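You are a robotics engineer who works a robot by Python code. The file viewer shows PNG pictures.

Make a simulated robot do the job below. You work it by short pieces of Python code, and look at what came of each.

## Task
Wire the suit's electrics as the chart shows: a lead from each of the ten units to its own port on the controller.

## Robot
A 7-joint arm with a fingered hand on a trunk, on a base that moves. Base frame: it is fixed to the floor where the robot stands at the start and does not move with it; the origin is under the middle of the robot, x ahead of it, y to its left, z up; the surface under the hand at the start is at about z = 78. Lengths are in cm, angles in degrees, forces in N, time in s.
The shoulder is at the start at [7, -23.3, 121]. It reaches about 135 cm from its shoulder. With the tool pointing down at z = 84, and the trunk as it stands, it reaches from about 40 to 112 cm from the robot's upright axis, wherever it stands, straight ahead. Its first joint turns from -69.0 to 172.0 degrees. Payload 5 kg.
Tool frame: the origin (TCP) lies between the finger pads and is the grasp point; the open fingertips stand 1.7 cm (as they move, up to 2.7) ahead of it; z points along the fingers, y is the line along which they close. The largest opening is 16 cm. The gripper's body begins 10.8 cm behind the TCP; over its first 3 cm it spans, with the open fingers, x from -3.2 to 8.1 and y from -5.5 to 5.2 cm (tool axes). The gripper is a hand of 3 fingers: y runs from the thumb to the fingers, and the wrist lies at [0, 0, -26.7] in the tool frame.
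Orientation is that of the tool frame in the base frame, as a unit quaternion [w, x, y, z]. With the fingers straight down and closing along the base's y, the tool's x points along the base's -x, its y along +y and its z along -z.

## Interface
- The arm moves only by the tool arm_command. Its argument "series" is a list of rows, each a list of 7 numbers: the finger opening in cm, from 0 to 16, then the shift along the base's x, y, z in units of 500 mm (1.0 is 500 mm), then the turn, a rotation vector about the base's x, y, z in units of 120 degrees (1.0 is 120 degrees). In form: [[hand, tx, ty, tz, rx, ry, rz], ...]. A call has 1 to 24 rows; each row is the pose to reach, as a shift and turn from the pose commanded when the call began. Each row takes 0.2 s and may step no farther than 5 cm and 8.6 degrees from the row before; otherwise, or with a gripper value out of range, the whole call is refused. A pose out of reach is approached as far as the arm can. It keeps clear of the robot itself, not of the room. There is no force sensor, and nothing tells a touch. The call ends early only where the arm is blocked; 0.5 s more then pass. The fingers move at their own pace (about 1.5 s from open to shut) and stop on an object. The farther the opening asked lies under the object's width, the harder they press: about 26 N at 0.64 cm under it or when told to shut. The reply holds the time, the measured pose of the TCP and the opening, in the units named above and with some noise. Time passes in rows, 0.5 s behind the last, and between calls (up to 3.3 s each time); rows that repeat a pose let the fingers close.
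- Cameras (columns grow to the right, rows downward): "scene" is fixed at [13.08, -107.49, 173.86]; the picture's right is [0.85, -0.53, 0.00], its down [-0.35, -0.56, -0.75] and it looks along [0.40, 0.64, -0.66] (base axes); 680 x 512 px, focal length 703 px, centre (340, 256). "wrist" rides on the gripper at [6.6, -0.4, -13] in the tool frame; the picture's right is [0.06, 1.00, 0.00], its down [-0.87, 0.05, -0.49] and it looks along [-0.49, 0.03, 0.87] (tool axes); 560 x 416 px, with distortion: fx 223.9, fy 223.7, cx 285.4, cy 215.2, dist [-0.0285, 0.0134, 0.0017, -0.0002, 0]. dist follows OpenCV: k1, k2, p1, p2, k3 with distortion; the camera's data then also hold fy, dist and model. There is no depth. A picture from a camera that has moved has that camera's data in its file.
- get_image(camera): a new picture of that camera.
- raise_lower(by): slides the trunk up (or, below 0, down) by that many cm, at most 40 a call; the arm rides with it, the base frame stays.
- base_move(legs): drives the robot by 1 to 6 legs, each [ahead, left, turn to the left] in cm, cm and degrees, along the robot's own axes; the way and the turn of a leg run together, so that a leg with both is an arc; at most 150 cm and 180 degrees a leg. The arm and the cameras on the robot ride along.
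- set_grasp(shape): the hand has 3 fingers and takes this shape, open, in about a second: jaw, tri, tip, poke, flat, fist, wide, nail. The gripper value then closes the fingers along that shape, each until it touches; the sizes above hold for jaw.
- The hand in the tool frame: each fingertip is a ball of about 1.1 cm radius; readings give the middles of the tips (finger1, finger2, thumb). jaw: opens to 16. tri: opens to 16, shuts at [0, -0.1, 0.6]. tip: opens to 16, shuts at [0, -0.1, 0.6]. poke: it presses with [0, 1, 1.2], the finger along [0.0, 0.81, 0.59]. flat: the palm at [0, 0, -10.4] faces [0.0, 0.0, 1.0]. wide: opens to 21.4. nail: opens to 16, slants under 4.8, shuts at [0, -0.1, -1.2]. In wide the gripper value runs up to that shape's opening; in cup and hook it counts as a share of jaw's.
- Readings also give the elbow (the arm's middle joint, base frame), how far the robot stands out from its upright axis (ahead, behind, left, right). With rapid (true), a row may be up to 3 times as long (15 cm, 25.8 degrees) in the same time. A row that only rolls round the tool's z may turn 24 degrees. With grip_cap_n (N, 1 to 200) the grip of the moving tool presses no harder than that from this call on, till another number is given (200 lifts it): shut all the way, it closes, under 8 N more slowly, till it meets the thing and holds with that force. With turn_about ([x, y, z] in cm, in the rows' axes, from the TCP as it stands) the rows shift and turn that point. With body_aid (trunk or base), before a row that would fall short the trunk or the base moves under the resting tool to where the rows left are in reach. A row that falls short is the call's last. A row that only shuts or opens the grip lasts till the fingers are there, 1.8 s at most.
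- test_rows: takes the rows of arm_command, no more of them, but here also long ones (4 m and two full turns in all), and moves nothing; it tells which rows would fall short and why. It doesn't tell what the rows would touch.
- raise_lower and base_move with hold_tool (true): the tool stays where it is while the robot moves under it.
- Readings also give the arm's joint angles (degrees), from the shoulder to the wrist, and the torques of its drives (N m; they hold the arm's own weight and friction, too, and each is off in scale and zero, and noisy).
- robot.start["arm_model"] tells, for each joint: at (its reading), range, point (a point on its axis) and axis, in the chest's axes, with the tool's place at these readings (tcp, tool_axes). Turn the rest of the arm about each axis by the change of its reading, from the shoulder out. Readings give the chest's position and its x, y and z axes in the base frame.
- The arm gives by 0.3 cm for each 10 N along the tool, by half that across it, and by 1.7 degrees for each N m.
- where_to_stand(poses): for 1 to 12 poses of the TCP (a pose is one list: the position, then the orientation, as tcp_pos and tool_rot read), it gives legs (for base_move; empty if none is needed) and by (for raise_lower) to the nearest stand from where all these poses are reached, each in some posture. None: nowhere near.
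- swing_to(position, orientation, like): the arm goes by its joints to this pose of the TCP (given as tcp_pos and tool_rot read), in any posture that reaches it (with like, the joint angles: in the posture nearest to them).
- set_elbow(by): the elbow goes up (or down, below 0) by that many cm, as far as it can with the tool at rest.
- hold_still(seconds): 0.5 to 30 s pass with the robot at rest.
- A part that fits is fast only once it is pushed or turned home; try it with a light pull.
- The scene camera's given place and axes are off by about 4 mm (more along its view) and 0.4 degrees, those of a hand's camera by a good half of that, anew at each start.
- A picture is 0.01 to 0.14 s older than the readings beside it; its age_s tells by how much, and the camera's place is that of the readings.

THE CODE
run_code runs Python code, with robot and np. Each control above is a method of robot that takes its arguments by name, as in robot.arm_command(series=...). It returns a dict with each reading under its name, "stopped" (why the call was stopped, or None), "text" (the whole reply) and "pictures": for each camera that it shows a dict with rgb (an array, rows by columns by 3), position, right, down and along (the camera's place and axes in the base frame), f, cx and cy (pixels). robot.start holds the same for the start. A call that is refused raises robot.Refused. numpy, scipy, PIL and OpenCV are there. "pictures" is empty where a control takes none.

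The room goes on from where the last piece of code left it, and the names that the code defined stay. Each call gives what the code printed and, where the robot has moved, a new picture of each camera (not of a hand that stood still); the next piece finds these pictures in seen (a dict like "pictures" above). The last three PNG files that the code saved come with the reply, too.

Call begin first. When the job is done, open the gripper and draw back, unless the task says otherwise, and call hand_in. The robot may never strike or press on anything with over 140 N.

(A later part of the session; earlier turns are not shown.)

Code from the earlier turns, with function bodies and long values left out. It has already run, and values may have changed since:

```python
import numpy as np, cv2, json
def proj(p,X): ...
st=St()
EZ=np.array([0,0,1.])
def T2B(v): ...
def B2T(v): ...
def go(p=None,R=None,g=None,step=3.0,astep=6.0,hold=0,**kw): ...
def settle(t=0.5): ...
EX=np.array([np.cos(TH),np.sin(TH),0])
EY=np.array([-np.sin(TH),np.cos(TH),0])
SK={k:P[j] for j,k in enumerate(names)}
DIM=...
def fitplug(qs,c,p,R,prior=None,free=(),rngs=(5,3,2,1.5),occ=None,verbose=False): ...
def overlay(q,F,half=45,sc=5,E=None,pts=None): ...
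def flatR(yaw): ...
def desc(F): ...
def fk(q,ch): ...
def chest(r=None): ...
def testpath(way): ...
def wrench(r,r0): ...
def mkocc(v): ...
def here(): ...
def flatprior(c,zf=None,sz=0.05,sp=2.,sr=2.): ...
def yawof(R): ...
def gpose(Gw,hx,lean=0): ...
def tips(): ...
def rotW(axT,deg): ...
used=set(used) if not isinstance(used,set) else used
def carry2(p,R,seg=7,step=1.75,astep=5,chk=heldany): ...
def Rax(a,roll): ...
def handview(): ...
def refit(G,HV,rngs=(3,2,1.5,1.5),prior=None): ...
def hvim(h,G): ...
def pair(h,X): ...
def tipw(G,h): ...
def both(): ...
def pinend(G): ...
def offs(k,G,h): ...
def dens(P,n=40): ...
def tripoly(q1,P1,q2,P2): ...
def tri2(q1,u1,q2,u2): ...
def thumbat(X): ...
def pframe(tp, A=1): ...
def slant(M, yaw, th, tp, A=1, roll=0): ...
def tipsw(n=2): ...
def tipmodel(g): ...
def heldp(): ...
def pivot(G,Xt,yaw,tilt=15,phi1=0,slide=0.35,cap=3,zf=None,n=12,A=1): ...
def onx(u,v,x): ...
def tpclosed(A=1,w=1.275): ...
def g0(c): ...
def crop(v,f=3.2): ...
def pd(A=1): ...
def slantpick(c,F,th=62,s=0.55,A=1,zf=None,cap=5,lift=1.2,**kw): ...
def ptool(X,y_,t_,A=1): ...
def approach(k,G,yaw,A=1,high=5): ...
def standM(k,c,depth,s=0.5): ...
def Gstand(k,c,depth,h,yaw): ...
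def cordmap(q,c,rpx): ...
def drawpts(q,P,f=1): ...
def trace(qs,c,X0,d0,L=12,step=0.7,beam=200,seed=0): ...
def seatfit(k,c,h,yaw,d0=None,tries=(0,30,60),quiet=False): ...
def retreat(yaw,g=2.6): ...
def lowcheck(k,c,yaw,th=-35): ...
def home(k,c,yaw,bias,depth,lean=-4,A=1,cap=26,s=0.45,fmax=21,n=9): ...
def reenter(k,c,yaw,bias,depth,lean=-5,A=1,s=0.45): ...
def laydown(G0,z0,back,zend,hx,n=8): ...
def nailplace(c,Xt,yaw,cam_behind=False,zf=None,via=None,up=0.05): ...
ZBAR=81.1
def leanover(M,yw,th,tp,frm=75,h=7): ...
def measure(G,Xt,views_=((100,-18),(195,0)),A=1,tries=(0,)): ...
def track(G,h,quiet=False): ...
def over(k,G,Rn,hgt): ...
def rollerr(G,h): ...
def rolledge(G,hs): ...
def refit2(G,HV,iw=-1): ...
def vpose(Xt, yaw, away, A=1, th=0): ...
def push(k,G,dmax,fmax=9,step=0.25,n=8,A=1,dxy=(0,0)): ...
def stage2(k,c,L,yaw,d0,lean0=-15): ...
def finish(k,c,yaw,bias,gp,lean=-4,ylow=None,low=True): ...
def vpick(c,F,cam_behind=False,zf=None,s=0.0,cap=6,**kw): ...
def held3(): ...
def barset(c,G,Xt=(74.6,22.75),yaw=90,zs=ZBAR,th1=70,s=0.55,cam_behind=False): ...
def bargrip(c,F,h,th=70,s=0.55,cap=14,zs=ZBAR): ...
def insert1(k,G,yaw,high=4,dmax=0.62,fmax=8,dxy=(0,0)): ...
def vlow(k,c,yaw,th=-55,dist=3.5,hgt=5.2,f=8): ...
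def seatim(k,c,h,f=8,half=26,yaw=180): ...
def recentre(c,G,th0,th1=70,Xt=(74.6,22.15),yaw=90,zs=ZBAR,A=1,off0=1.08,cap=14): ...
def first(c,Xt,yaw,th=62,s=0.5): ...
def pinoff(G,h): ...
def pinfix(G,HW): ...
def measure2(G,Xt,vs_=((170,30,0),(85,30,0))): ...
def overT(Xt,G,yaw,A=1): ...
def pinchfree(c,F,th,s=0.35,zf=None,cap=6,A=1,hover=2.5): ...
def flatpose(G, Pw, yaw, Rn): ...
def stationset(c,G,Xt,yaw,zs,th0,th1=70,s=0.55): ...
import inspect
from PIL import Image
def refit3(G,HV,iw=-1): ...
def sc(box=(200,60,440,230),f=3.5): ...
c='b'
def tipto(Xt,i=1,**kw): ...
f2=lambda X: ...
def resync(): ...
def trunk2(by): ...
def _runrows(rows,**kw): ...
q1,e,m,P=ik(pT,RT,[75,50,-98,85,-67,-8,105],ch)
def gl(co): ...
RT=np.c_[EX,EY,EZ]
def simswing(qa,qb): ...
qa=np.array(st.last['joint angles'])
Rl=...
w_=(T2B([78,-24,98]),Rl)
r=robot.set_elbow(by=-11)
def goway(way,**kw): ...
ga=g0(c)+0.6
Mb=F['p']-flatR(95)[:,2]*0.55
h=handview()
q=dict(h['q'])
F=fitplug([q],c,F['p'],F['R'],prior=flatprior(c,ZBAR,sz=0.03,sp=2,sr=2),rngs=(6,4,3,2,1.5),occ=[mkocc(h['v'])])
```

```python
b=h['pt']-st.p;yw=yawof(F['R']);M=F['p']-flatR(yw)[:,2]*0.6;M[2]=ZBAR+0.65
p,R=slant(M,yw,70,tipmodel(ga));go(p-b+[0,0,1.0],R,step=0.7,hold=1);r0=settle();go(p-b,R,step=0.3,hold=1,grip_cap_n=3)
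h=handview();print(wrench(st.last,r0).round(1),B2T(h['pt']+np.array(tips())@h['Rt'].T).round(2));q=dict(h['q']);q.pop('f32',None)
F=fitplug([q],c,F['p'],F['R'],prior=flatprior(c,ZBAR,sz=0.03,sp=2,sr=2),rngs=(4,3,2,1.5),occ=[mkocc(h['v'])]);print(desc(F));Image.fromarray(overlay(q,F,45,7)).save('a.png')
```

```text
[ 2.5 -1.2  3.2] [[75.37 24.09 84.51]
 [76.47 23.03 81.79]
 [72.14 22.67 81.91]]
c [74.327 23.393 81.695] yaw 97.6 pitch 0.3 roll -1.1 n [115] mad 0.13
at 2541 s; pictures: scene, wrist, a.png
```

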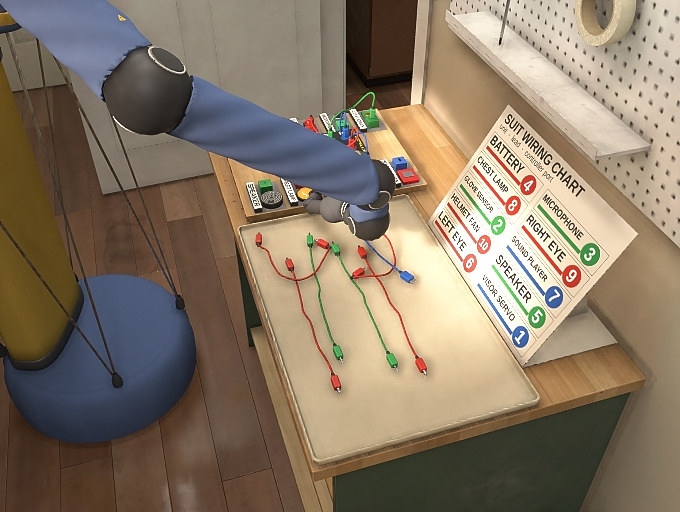

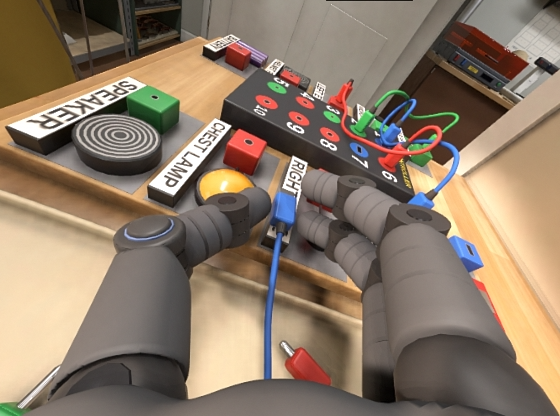

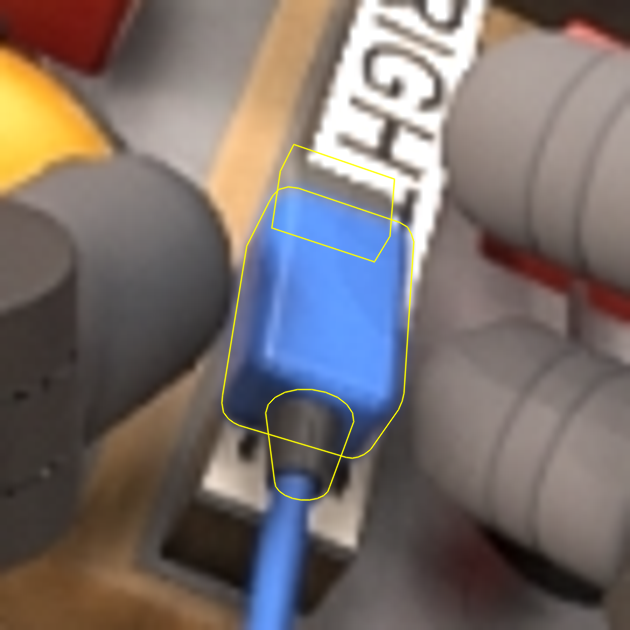

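```python
h['pt']=st.p+b
G,im=bargrip(c,F,h,s=0.55);assert pd()>3.2
way=[ptool([80,14,87],90,30),vpose([85,10,84.8],170,30),vpose([85,10,84.8],85,30)];assert testpath(way)
carry2(*way[0],chk=heldp);G,HW=measure2(G,[85,10,84.8])
Image.fromarray(np.hstack([np.vstack([hvim(h_,G) for h_ in HW]),np.vstack([im,im*0])])).save('a.png')
```

```text
c [-0.75  0.23  1.12] ax [0.35 0.09 0.93] phi 20 x [ 0.42 -0.9  -0.07] tip [-0.07  0.4   2.94] n [25] mad 0.12 [[1.42, 0.65, 0.49], [-1.43, 1.67, 0.73], [0.01, -1.41, 0.37]] 3.42
[[1.42, 0.65, 0.49], [-1.43, 1.67, 0.73], [0.01, -1.41, 0.37]] 3.42
[[1.49, 0.56, 0.44], [-1.4, 1.58, 0.72], [-0.07, -1.42, 0.38]]
[[1.49, 0.56, 0.44], [-1.4, 1.58, 0.72], [-0.07, -1.42, 0.38]]
roll edge -7  shift -0.25 strength 0.240
c [-0.7   0.23  1.12] ax [0.43 0.16 0.89] phi 26 x [ 0.33 -0.94  0.  ] tip [0.15 0.54 2.86] n [29, 69, 36] mad 0.16
roll edge 4  shift -0.10 strength 0.308
c [-0.72  0.21  1.13] ax [0.42 0.15 0.9 ] phi 25 x [ 0.39 -0.92 -0.03] tip [0.11 0.5  2.88] n [30, 69, 37] mad 0.13
pin offsets [(np.float64(0.29), 143), (np.float64(0.01), 143)]
pinfix c [-0.84  0.06  1.21] ax [0.39 0.11 0.91] phi 23 x [ 0.38 -0.92 -0.05] tip [-0.07  0.28  2.99] n [30, 69, 37] mad 0.13
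at 2560 s; pictures: scene, wrist, a.png
```

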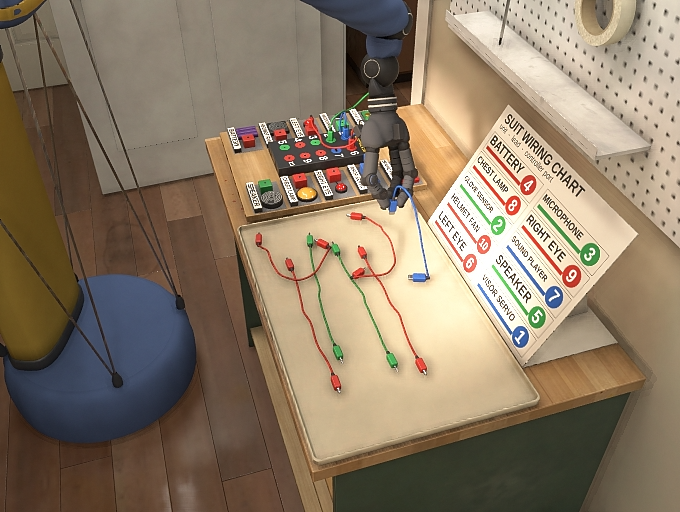

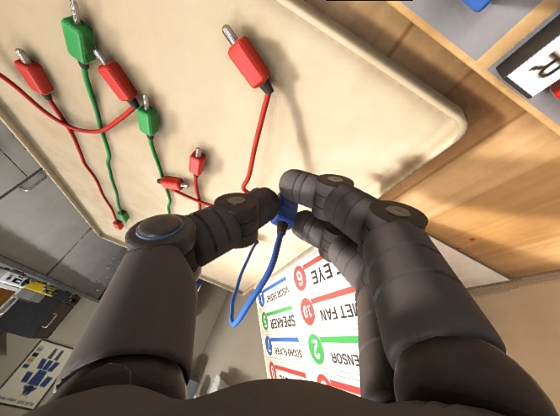

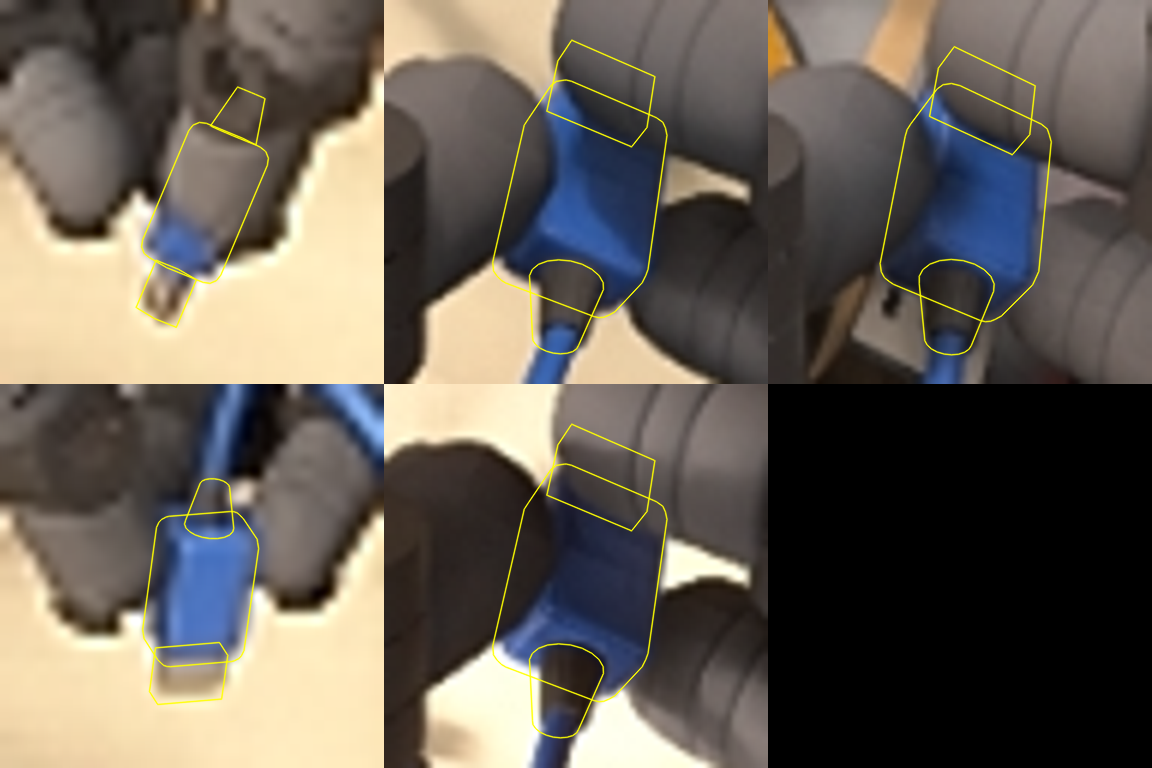

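```python
Ga=G
p,R=vpose([85,10,84.8],160,25);assert testpath([vpose([85,10,84.8],130,30),(p,R)]);carry2(p,R,chk=heldp);HW.append(handview());print(tips())
p,R=vpose([85,10,84.8],180,25);carry2(p,R,chk=heldp);HW.append(handview());print(tips())
Gb=refit3(Ga,HW);Gc=pinfix(Gb,HW)
Image.fromarray(np.vstack([np.hstack([overlay(h_['s'],G_,14,12) for h_ in HW]) for G_ in (Gb,Gc)])).save('a.png')
Image.fromarray(np.hstack([overlay(HW[-1]['w'],G_,28,8) for G_ in (Ga,Gb,Gc)])).save('b.png')
```

```text
[[1.49, 0.56, 0.44], [-1.4, 1.58, 0.72], [0.06, -1.52, 0.49]]
[[1.49, 0.56, 0.44], [-1.4, 1.58, 0.72], [0.06, -1.52, 0.49]]
c [-0.77  0.13  1.14] ax [0.31 0.15 0.94] phi 18 x [ 0.46 -0.89 -0.01] tip [-0.16  0.42  2.98] n [40, 73, 26, 51, 36] mad 0.18
pin offsets [(np.float64(0.04), 156), (np.float64(-0.1), 107), (np.float64(-0.08), 154), (np.float64(-0.01), 160)]
pinfix c [-0.71  0.08  1.13] ax [0.32 0.14 0.94] phi 19 x [ 0.46 -0.89 -0.03] tip [-0.08  0.35  2.96] n [40, 73, 26, 51, 36] mad 0.18
at 2566 s; pictures: scene, wrist, a.png, b.png
```

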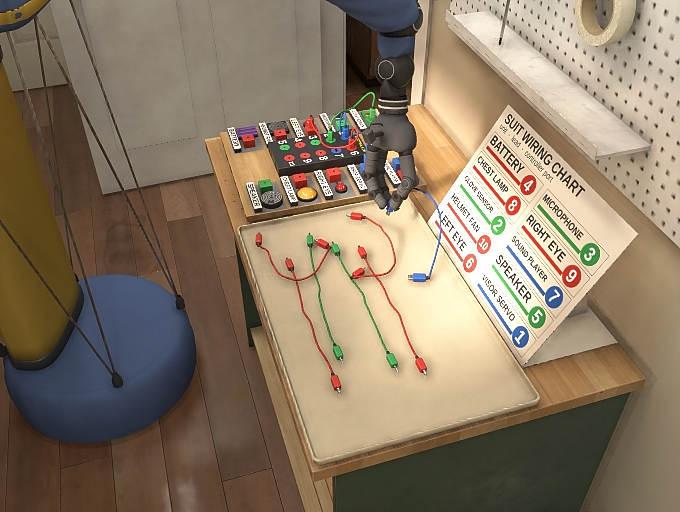

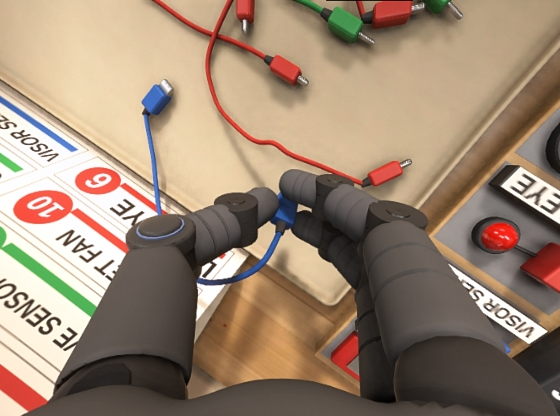

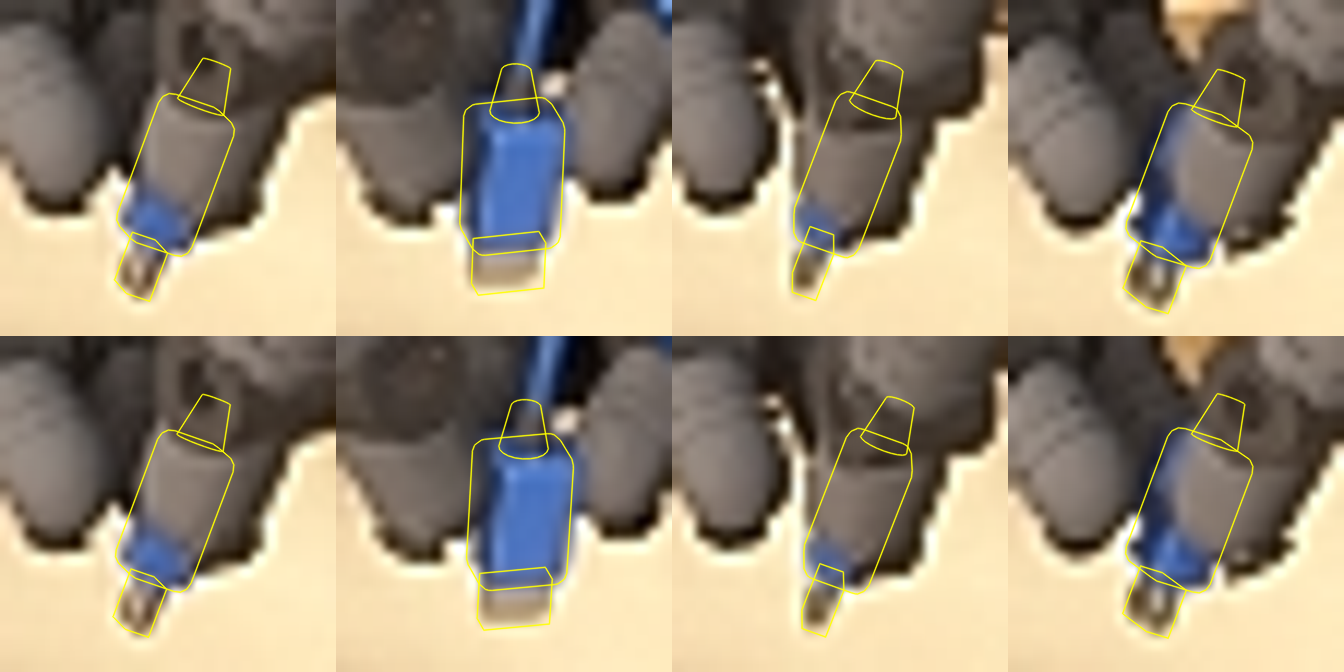

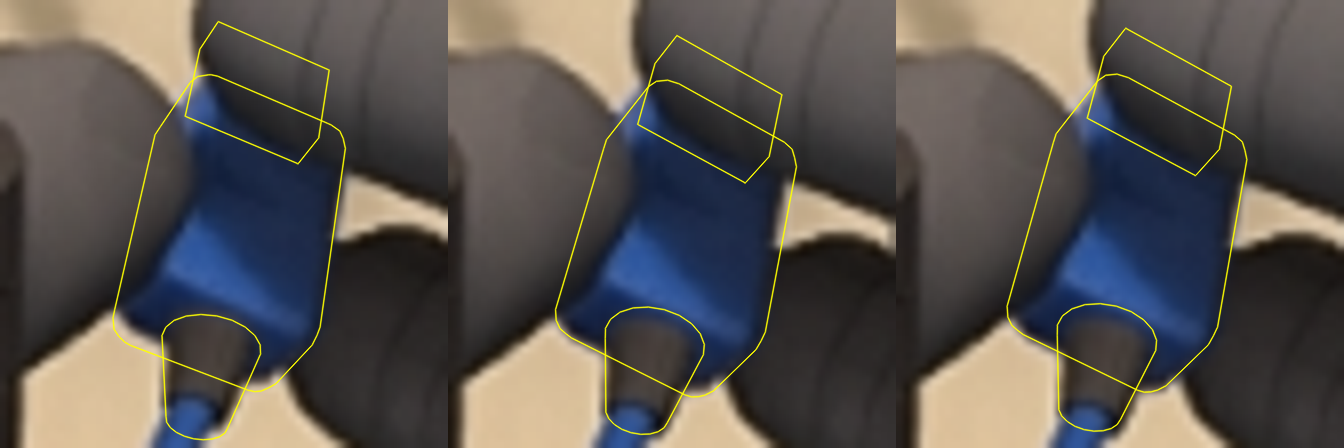

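```python
G=dict(Gc);G['p']=Gc['p']+[0,-0.03,0];k='player'
way=[overT([87,14,86],G,180),overT([92.5,24,87],G,180),overT([93.7,28.67,85],G,180)];assert testpath(way+[overT([93.7,28.67,81.5],G,180)])
for w_ in way: carry2(*w_,chk=heldp)
L,im=insert1(k,G,180,high=2.5,dmax=0.62,fmax=8);Image.fromarray(im).save('a.png')
```

```text
off [0.05 0.02 0.81] ax [-0.  0. -1.] [[1.46, 0.59, 0.49], [-1.4, 1.58, 0.72], [0.05, -1.47, 0.43]]
cmd 0.15 depth 0.07 xy [0.03 0.01] F [ 1.  -0.9  1.3] pd 3.39
cmd 0.35 depth 0.27 xy [0. 0.] F [-0.5 -0.8  4.9] pd 3.20
cmd 0.55 depth 0.44 xy [0.05 0.05] F [ 0.2 -0.9  6.7] pd 3.20
cmd 0.75 depth 0.57 xy [0.08 0.05] F [-0.1 -0.6  7. ] pd 3.20
at 2580 s; pictures: scene, wrist, a.png
```

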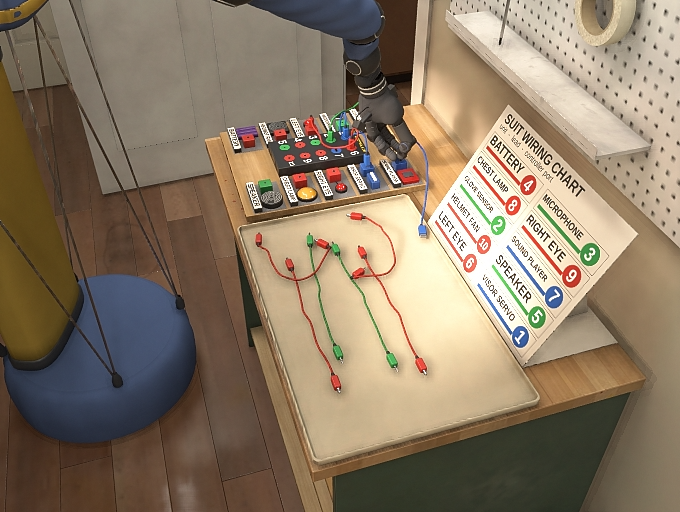

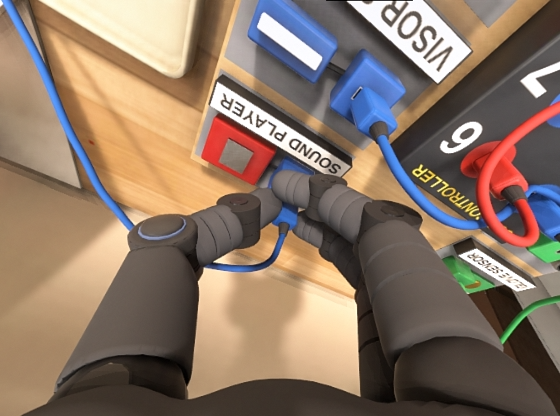

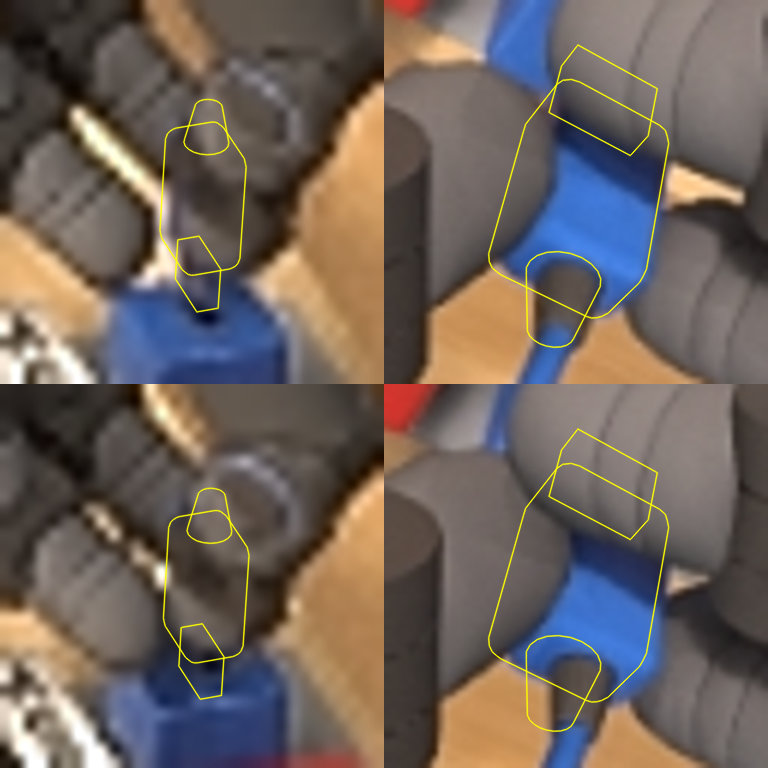

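```python
bias,gp,dy,im=stage2(k,c,L,180,0.48);print(bias,gp,dy);Image.fromarray(im).save('a.png')
```

```text
gap 0.52 roll 10 n [80] mad 0.15 sc 45
[0.09  0.027 0.   ] 0.516266116359489 9.631006929251413
at 2582 s; pictures: scene, wrist, a.png
```

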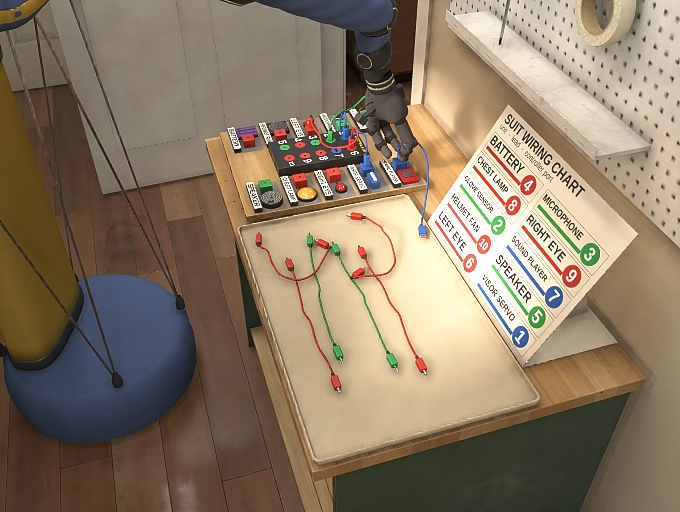

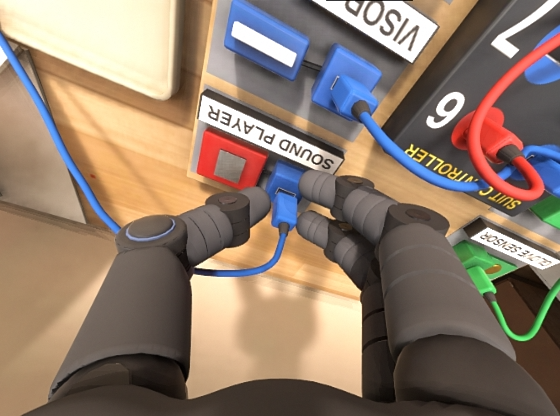

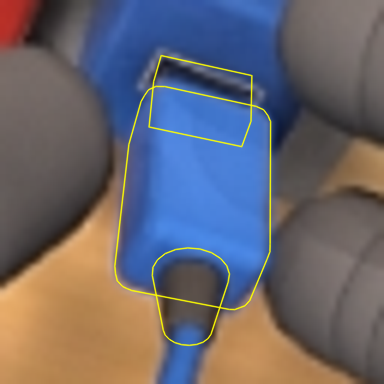

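```python
im=finish(k,c,180,bias,gp,low=False)
go(st.p+[0,0,2]);p,R=slant(SK[k]+T2B([-2.5,-2.5,6.5]),215,-45,tipmodel(1));assert testpath([(p,R)]);go(p,R,g=3,hold=1);h=handview()
im2=seatim(k,c,h,yaw=180);im3=seatim('visor',c,h,yaw=180) if proj(h['q'],SK['visor'])[1]>20 else im2*0
Image.fromarray(np.hstack([cv2.resize(im,(832,832)),im2,im3])).save('a.png')
```

```text
[[1.51, -0.26, 0.22], [-1.51, 1.63, 0.72], [0.05, -1.23, 0.29]] 3.29
0.3/0.09/5N 0.6/0.22/11N 0.9/1.37/14N pd 3.21
gap 0.55 roll -12 n [69] mad 0.13 sc 45
gap 0.32 roll -7 n [82] mad 0.08 sc 66
gap -2.87 roll -16 n [24] mad 0.13 sc 14
at 2597 s; pictures: scene, wrist, a.png
```

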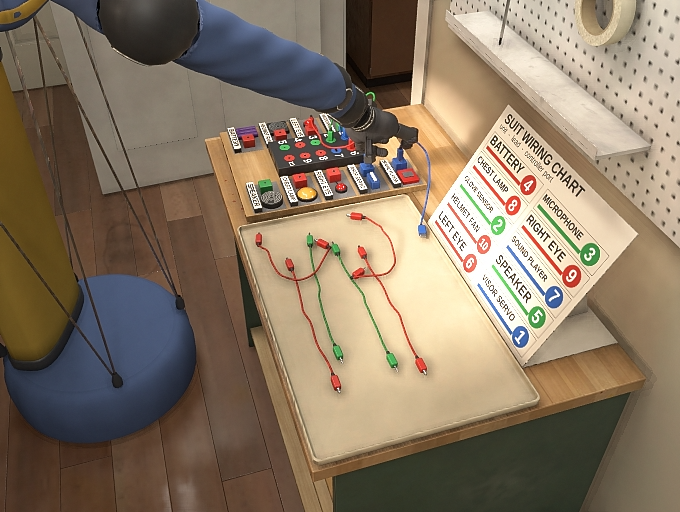

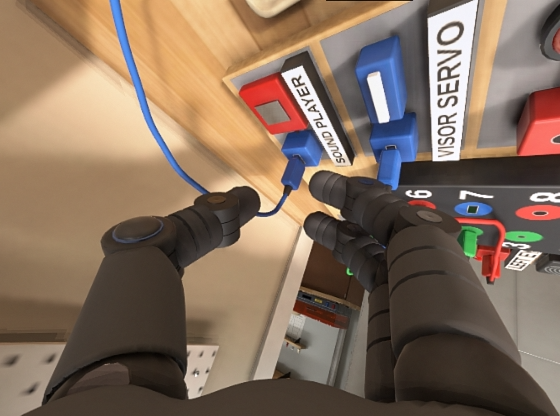

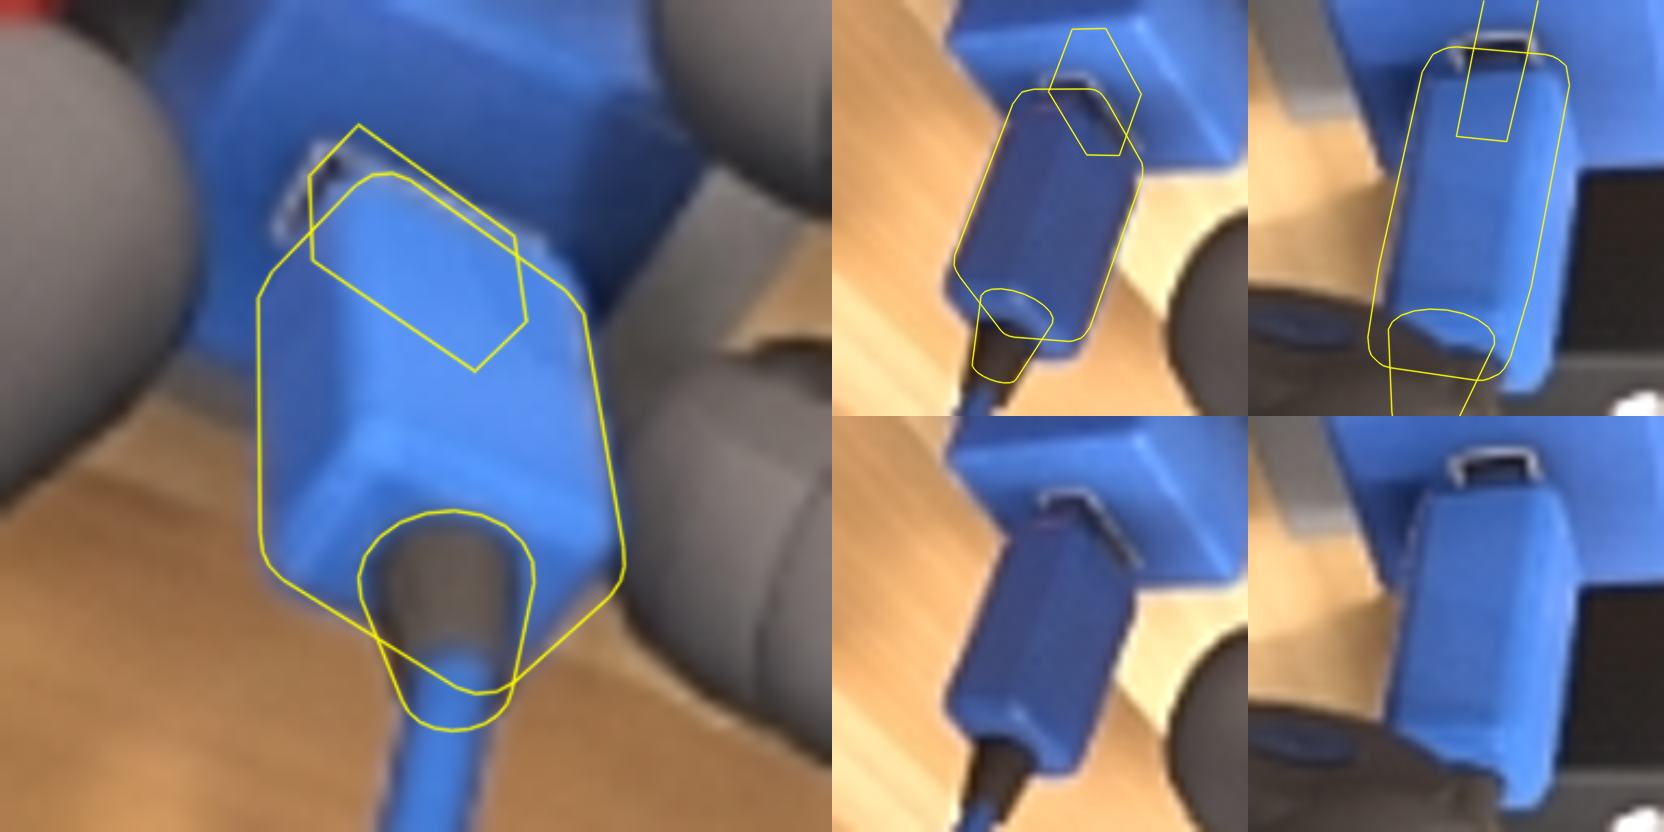

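```python
def home2(k,c,yaw,bias,depth,lean=-4,A=1,cap=30,s=0.45,fmax=24,n=10):
    used.add(k)
    p,R=slant(standM(k,c,depth,s)-bias,yaw,lean,tpclosed(A,DIM[c]['w']),A);go(p,R,g=0,hold=3,grip_cap_n=cap);r0=settle();z0=st.p[2];zm=r0['tcp_pos'][2];print(tips(),'%.2f'%pd(A));out=[];L=[here()]
    for i in range(n):
        go(st.p-[0,0,0.3],hold=1);r=settle();F=wrench(r,r0);dm=zm-r['tcp_pos'][2];dc=z0-st.p[2];out.append('%.1f/%.2f/%.0fN'%(dc,dm,F[2]))
        if F[2]>fmax or dc-dm>1.1 or dm>DIM[c]['lp']-depth+0.9: break
    print(' '.join(out),'pd %.2f'%pd(A));L.append(here())
    go(st.p+[0,0,max(0,dc-dm+0.1)],hold=1);go(g=g0(c)+0.8,hold=2);h=handview();L.append(h['v']);return h,np.hstack([crop(v) for v in L])
go(st.p+[0,0,2]);reenter(k,c,180,bias,0.58)
h,im=home2(k,c,180,bias,0.58);g1,dy,im1=seatfit(k,c,h,180);retreat(180,g=g0(c)+1.7)
go(st.p+[0,0,2]);p,R=slant(SK[k]+T2B([-2.5,-2.5,6.5]),215,-45,tipmodel(1));assert testpath([(p,R)]);go(p,R,g=3,hold=1);h=handview()
Image.fromarray(im).save('b.png');Image.fromarray(np.hstack([cv2.resize(im1,(832,832)),seatim(k,c,h,yaw=180)])).save('a.png')
```

```text
[[1.46, -0.07, 0.35], [-1.54, 1.65, 0.7], [-0.02, -1.31, 0.34]] 3.35
0.3/0.08/4N 0.6/0.03/10N 0.9/0.24/15N 1.2/0.46/17N 1.5/0.58/19N 1.8/1.13/14N 2.1/1.14/24N 2.4/1.16/28N pd 3.23
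gap 0.17 roll -11 n [62] mad 0.16 sc 38
gap 0.08 roll -7 n [79] mad 0.08 sc 62
at 2622 s; pictures: scene, wrist, b.png, a.png
```

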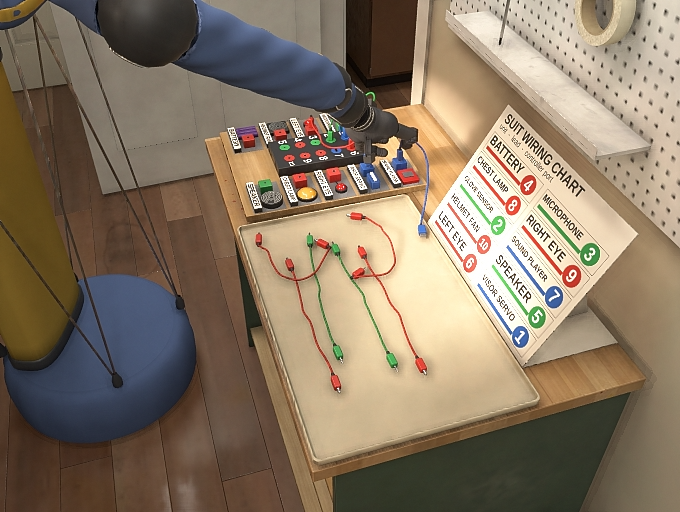

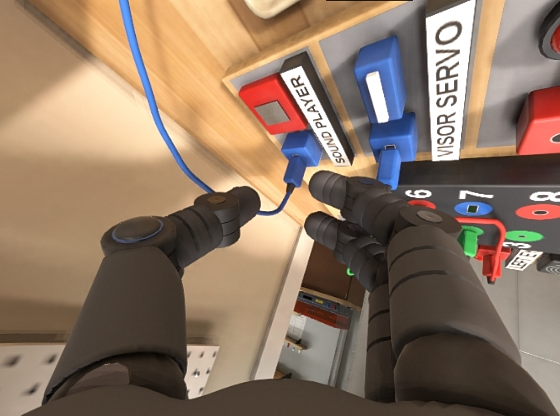

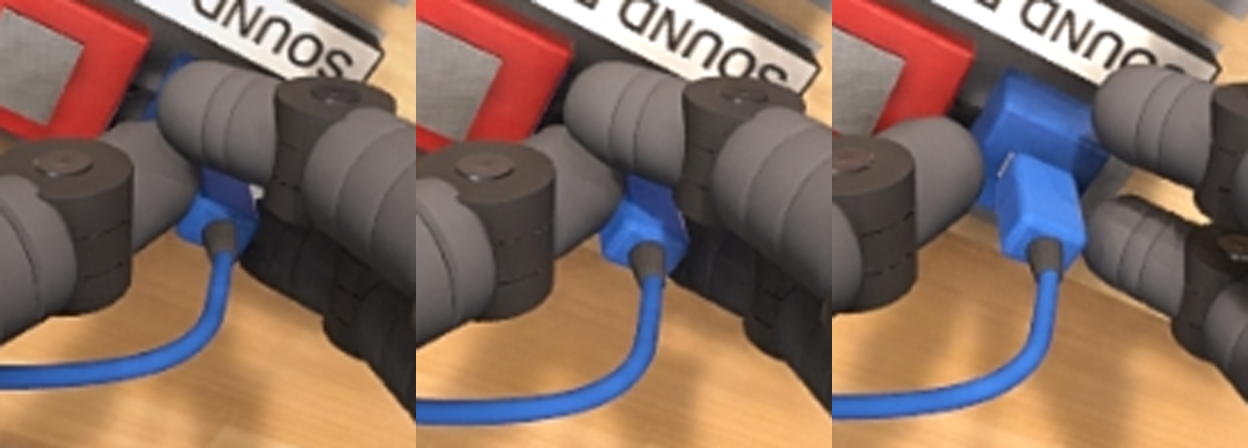

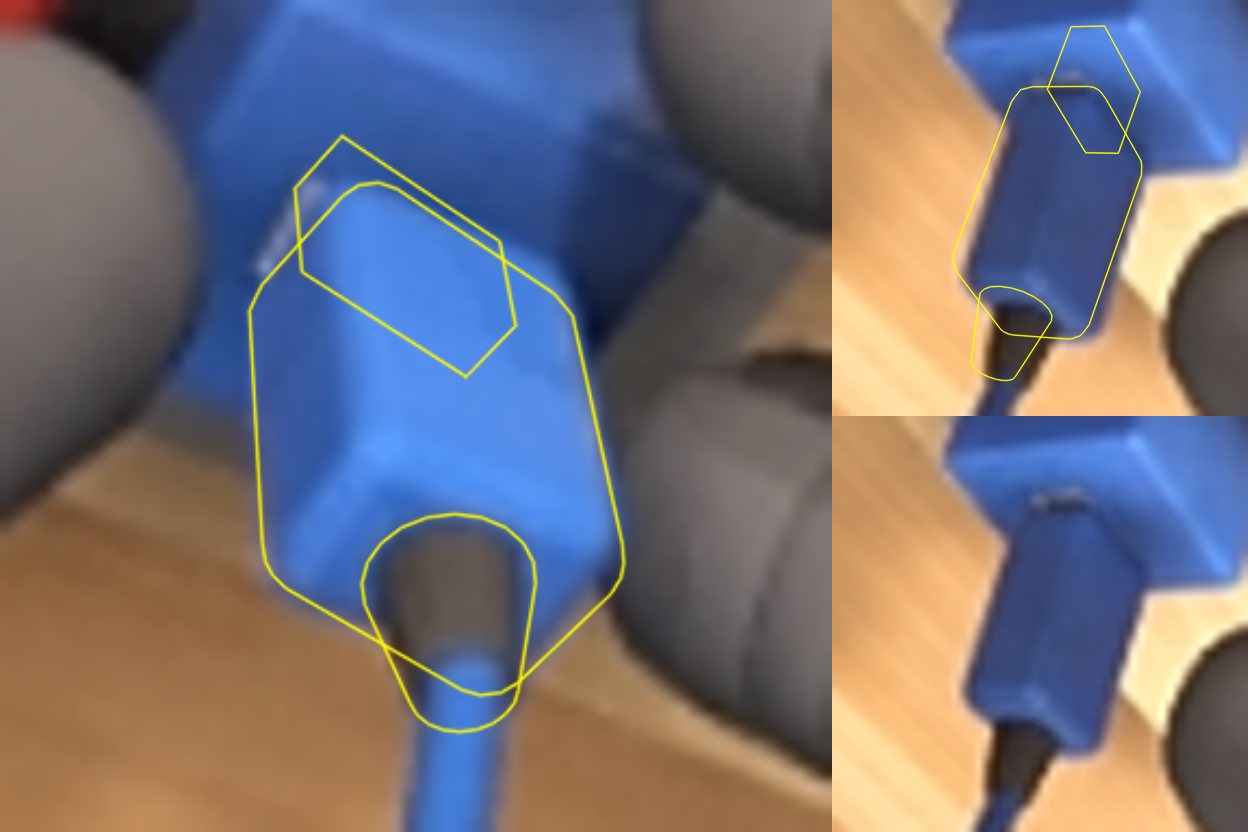

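```python
def sideview(k,yaw,th=-45,d=3.5,hgt=6.5):
    p,R=slant(SK[k]+T2B([d*np.cos(np.radians(yaw+10)),d*np.sin(np.radians(yaw+10)),hgt]),yaw,th,tipmodel(1));assert testpath([(p,R)]);go(p,R,g=3,hold=1);return handview()
go(st.p+[0,0,3]);p,R=slant(SK['visor']+T2B([-2.5,-2.5,9.5]),215,-45,tipmodel(1));goway([(p,R)])
h=sideview('visor',215);Image.fromarray(seatim('visor','b',h,yaw=180)).save('a.png')
```

```text
gap 0.26 roll -3 n [79] mad 0.15 sc 51
at 2625 s; pictures: scene, wrist, a.png
```

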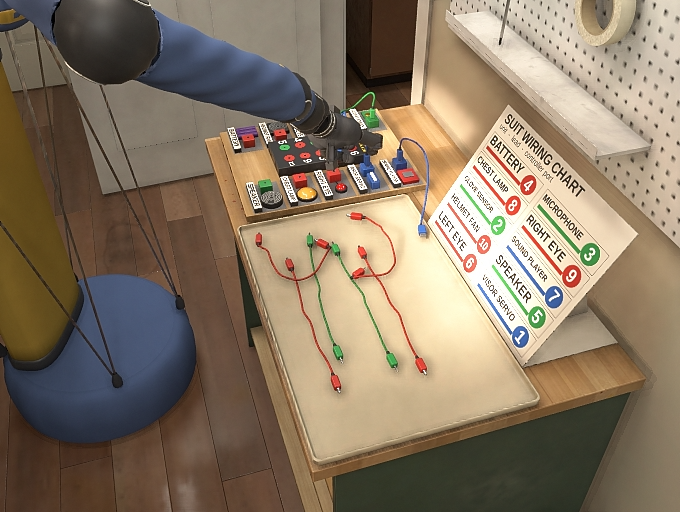

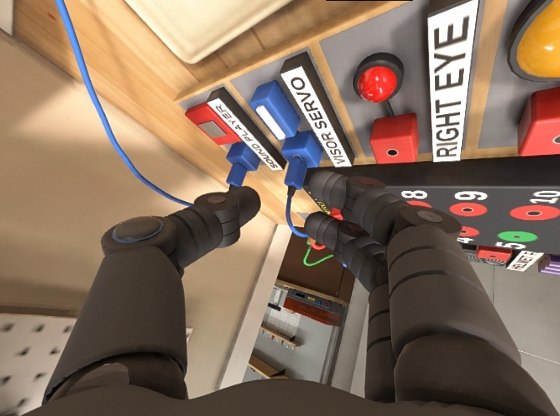

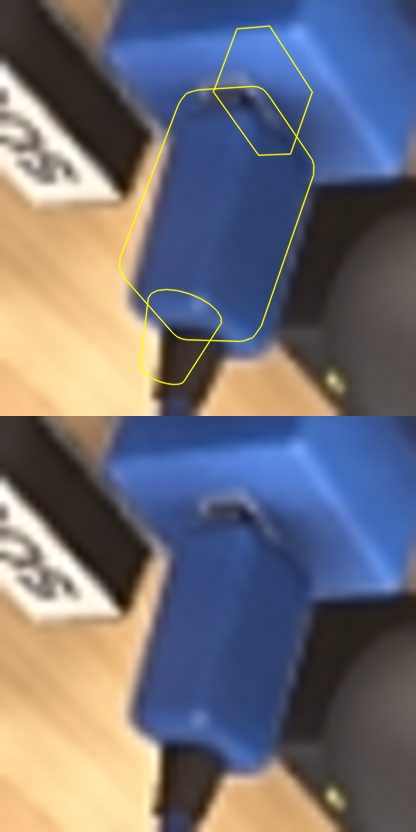

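```python
def repush(k,c,yaw,depth,cw=None,lean=-4,up=3,**kw):
    n_=T2B([np.cos(np.radians(yaw)),np.sin(np.radians(yaw)),0]);p,R=slant(standM(k,c,depth,0.45),yaw,lean,tipmodel(1.4))
    goway([(p+n_*3+[0,0,up+3],R),(p+n_*3+[0,0,up],R)],g=2.4);go(p+n_*1+[0,0,1.2],step=1,hold=1);h=handview();bias=h['pt']-st.p;bias[2]=0;go(p-bias,step=0.6,hold=1)
    h,im=home2(k,c,yaw,bias,depth,lean=lean,**kw);retreat(yaw,g=g0(c)+1.7);return im
go(st.p+[0,0,3]);goway([ptool([84,23,92],240,-10)])
im=repush('visor','b',268,0.65);Image.fromarray(im).save('b.png')
go(st.p+[0,0,2]);h=sideview('visor',215);Image.fromarray(seatim('visor','b',h,yaw=180)).save('a.png')
```

```text
[[1.49, -0.11, 0.28], [-1.5, 1.26, 0.7], [-0.01, -1.08, 0.35]] 2.80
0.3/0.08/5N 0.6/0.13/11N 0.9/0.26/16N 1.2/0.62/17N 1.5/0.77/21N 1.8/0.97/19N 2.1/0.92/25N pd 2.79
gap -0.01 roll -3 n [73] mad 0.15 sc 52
at 2652 s; pictures: scene, wrist, b.png, a.png
```

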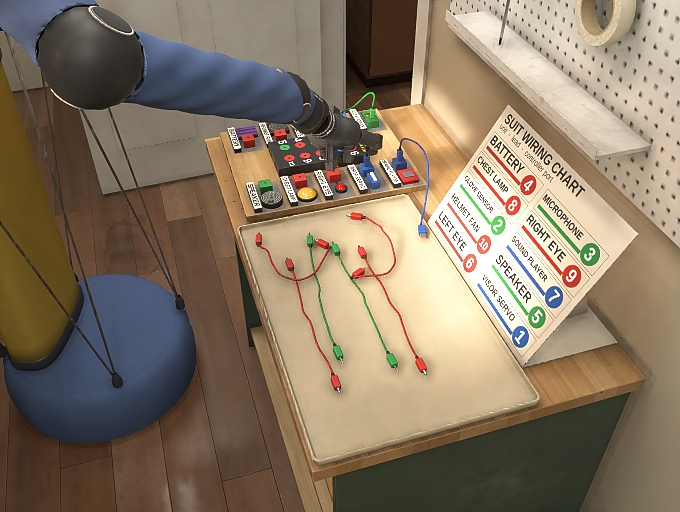

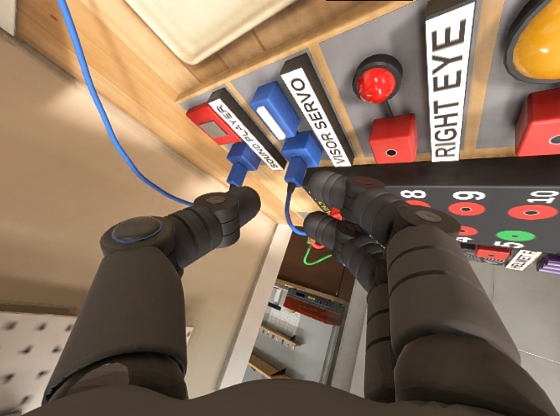

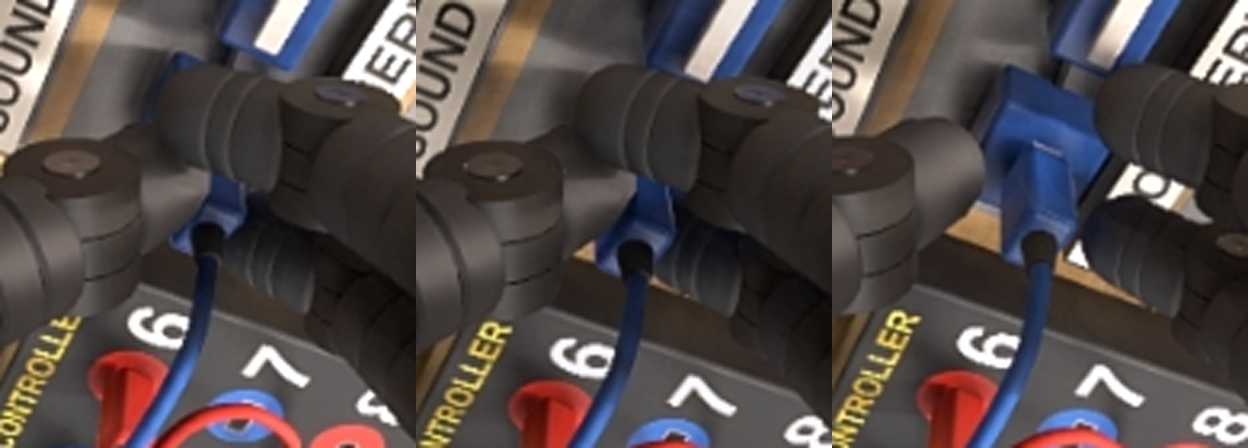

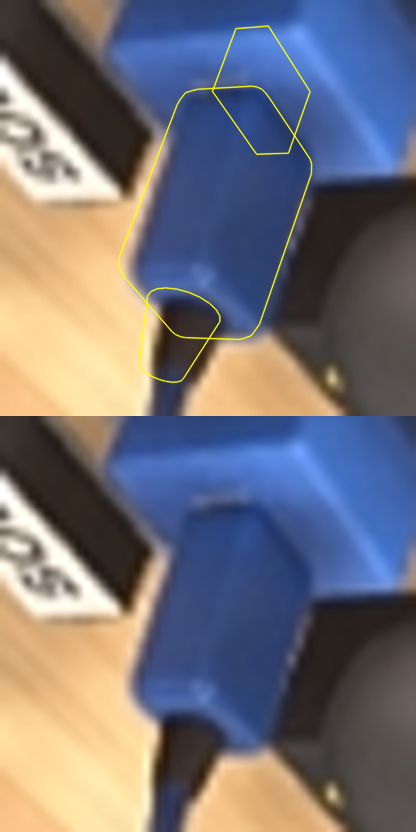

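```python
go(st.p+[0,0,3])
ims=[]
goway([slant(T2B([78,36,94]),200,-45,tipmodel(1))])
goway([slant(T2B([79,39,91.5]),185,-52,tipmodel(1))],hold=1);h=handview()
for k_,c_x in (('1','b'),('2','g'),('6','r'),('leye','r')):
    print(k_,proj(h['q'],SK[k_]).round(0),end=' ')
    try: ims.append(seatim(k_,c_x,h,yaw=180))
    except Exception as e: print(e)
Image.fromarray(np.hstack(ims)).save('a.png')
```

```text
1 [313. 142.] gap 0.04 roll 9 n [77] mad 0.20 sc 45
2 [335. 127.] gap 0.07 roll -35 n [78] mad 0.10 sc 56
6 [272. 116.] gap 0.04 roll -11 n [67] mad 0.15 sc 44
leye [423. 157.] gap 0.00 roll -33 n [50] mad 0.24 sc 25
at 2656 s; pictures: scene, wrist, a.png
```

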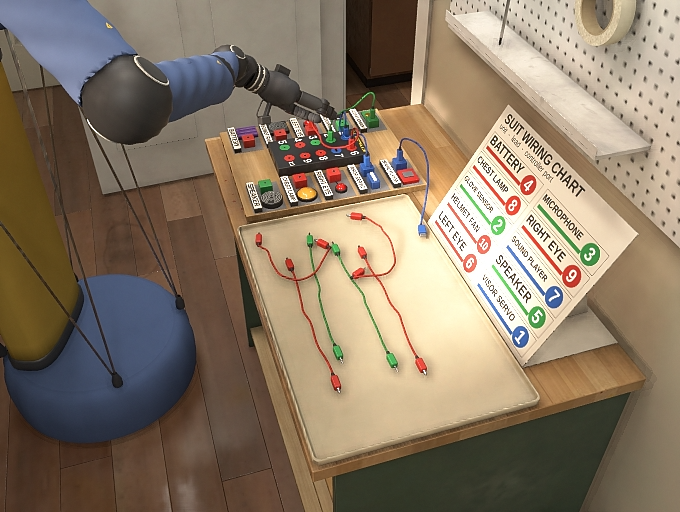

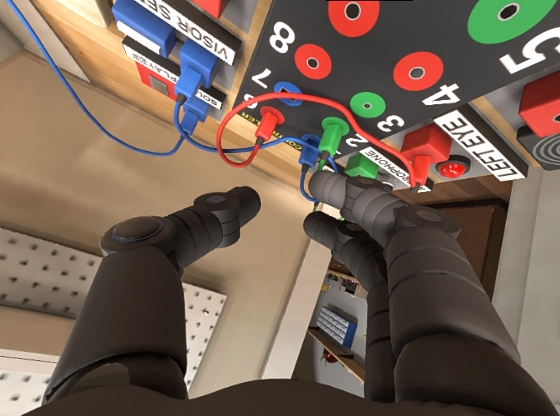

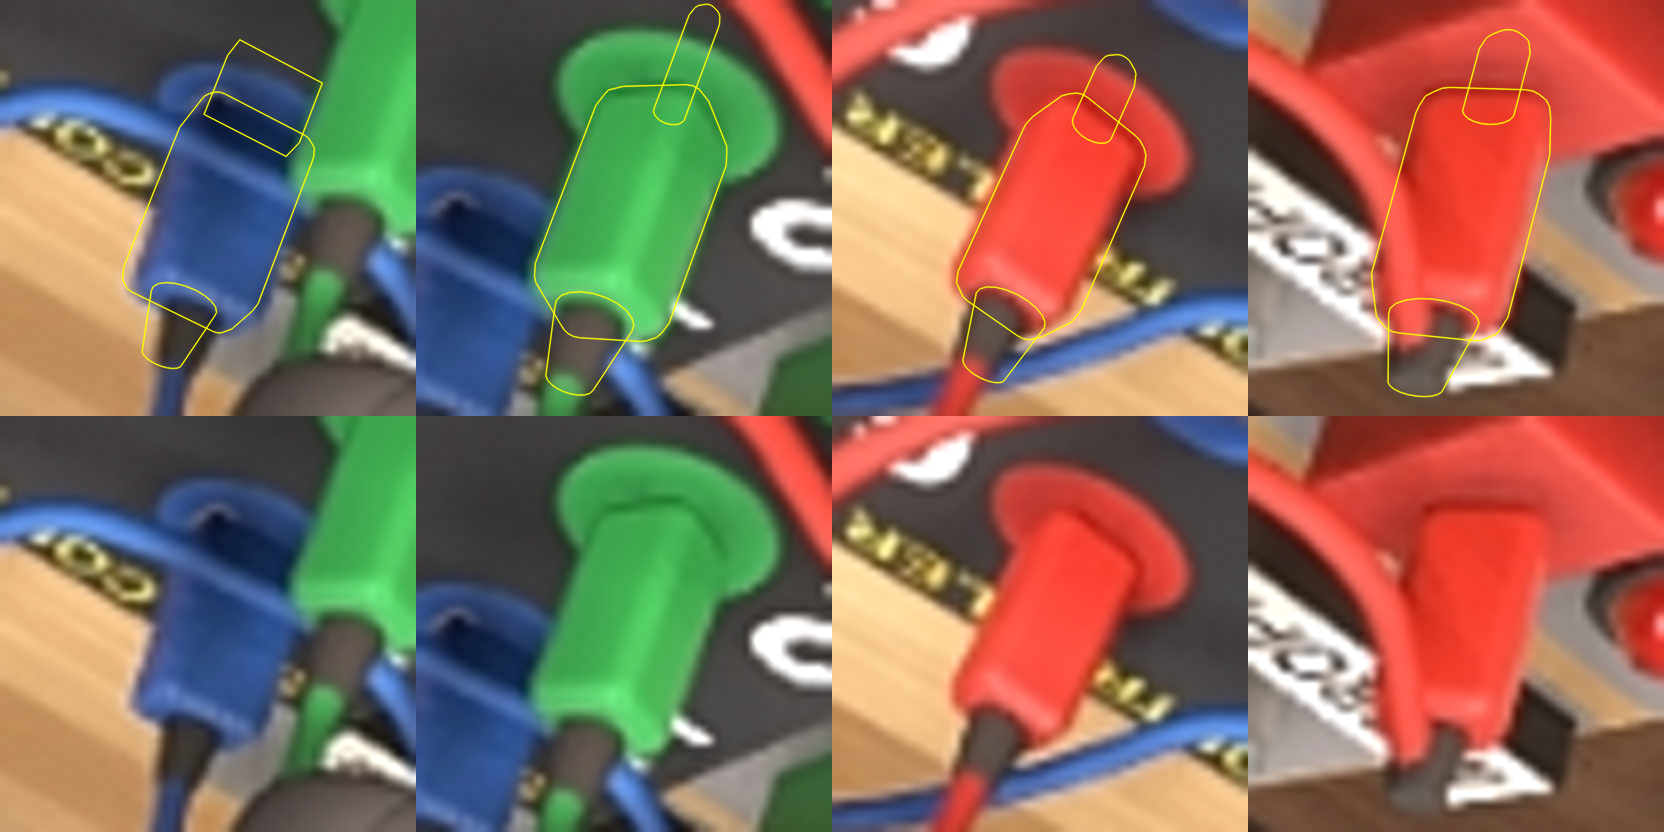

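```python
ims=[]
go(st.p+[0,0,1.5])
for y_,hg in ((215,8.5),(290,9.5)):
    if y_==290: goway([slant(SK['1']+T2B([0,-3,11]),255,-40,tipmodel(1))])
    h=sideview('1',y_,th=-48,d=2.0,hgt=hg);ims.append(seatim('1','b',h,yaw=180,f=10,half=22))
Image.fromarray(np.hstack(ims)).save('a.png')
```

```text
gap 0.17 roll -5 n [69] mad 0.23 sc 35
Traceback (most recent call last):
  File "code317", line 5, in <module>
    h=sideview('1',y_,th=-48,d=2.0,hgt=hg);ims.append(seatim('1','b',h,yaw=180,f=10,half=22))
  File "code314", line 2, in sideview
    p,R=slant(SK[k]+T2B([d*np.cos(np.radians(yaw+10)),d*np.sin(np.radians(yaw+10)),hgt]),yaw,th,tipmodel(1));assert testpath([(p,R)]);go(p,R,g=3,hold=1);return handview()
                                                                                                                                      ~~^^^^^^^^^^^^^^^^
  File "code3", line 46, in go
    return runrows(rows,**kw)
  File "code55", line 16, in runrows
    if k: raise RuntimeError('keepout %s at %s'%(k,B2T(p)))
          ^^^^^^^^^^^^^^^^^^^^^^^^^^^^^^^^^^^^^^^^^^^^^^^^^
RuntimeError: keepout shelf at [85.911 38.667 91.837]
at 2660 s; pictures: scene, wrist
```

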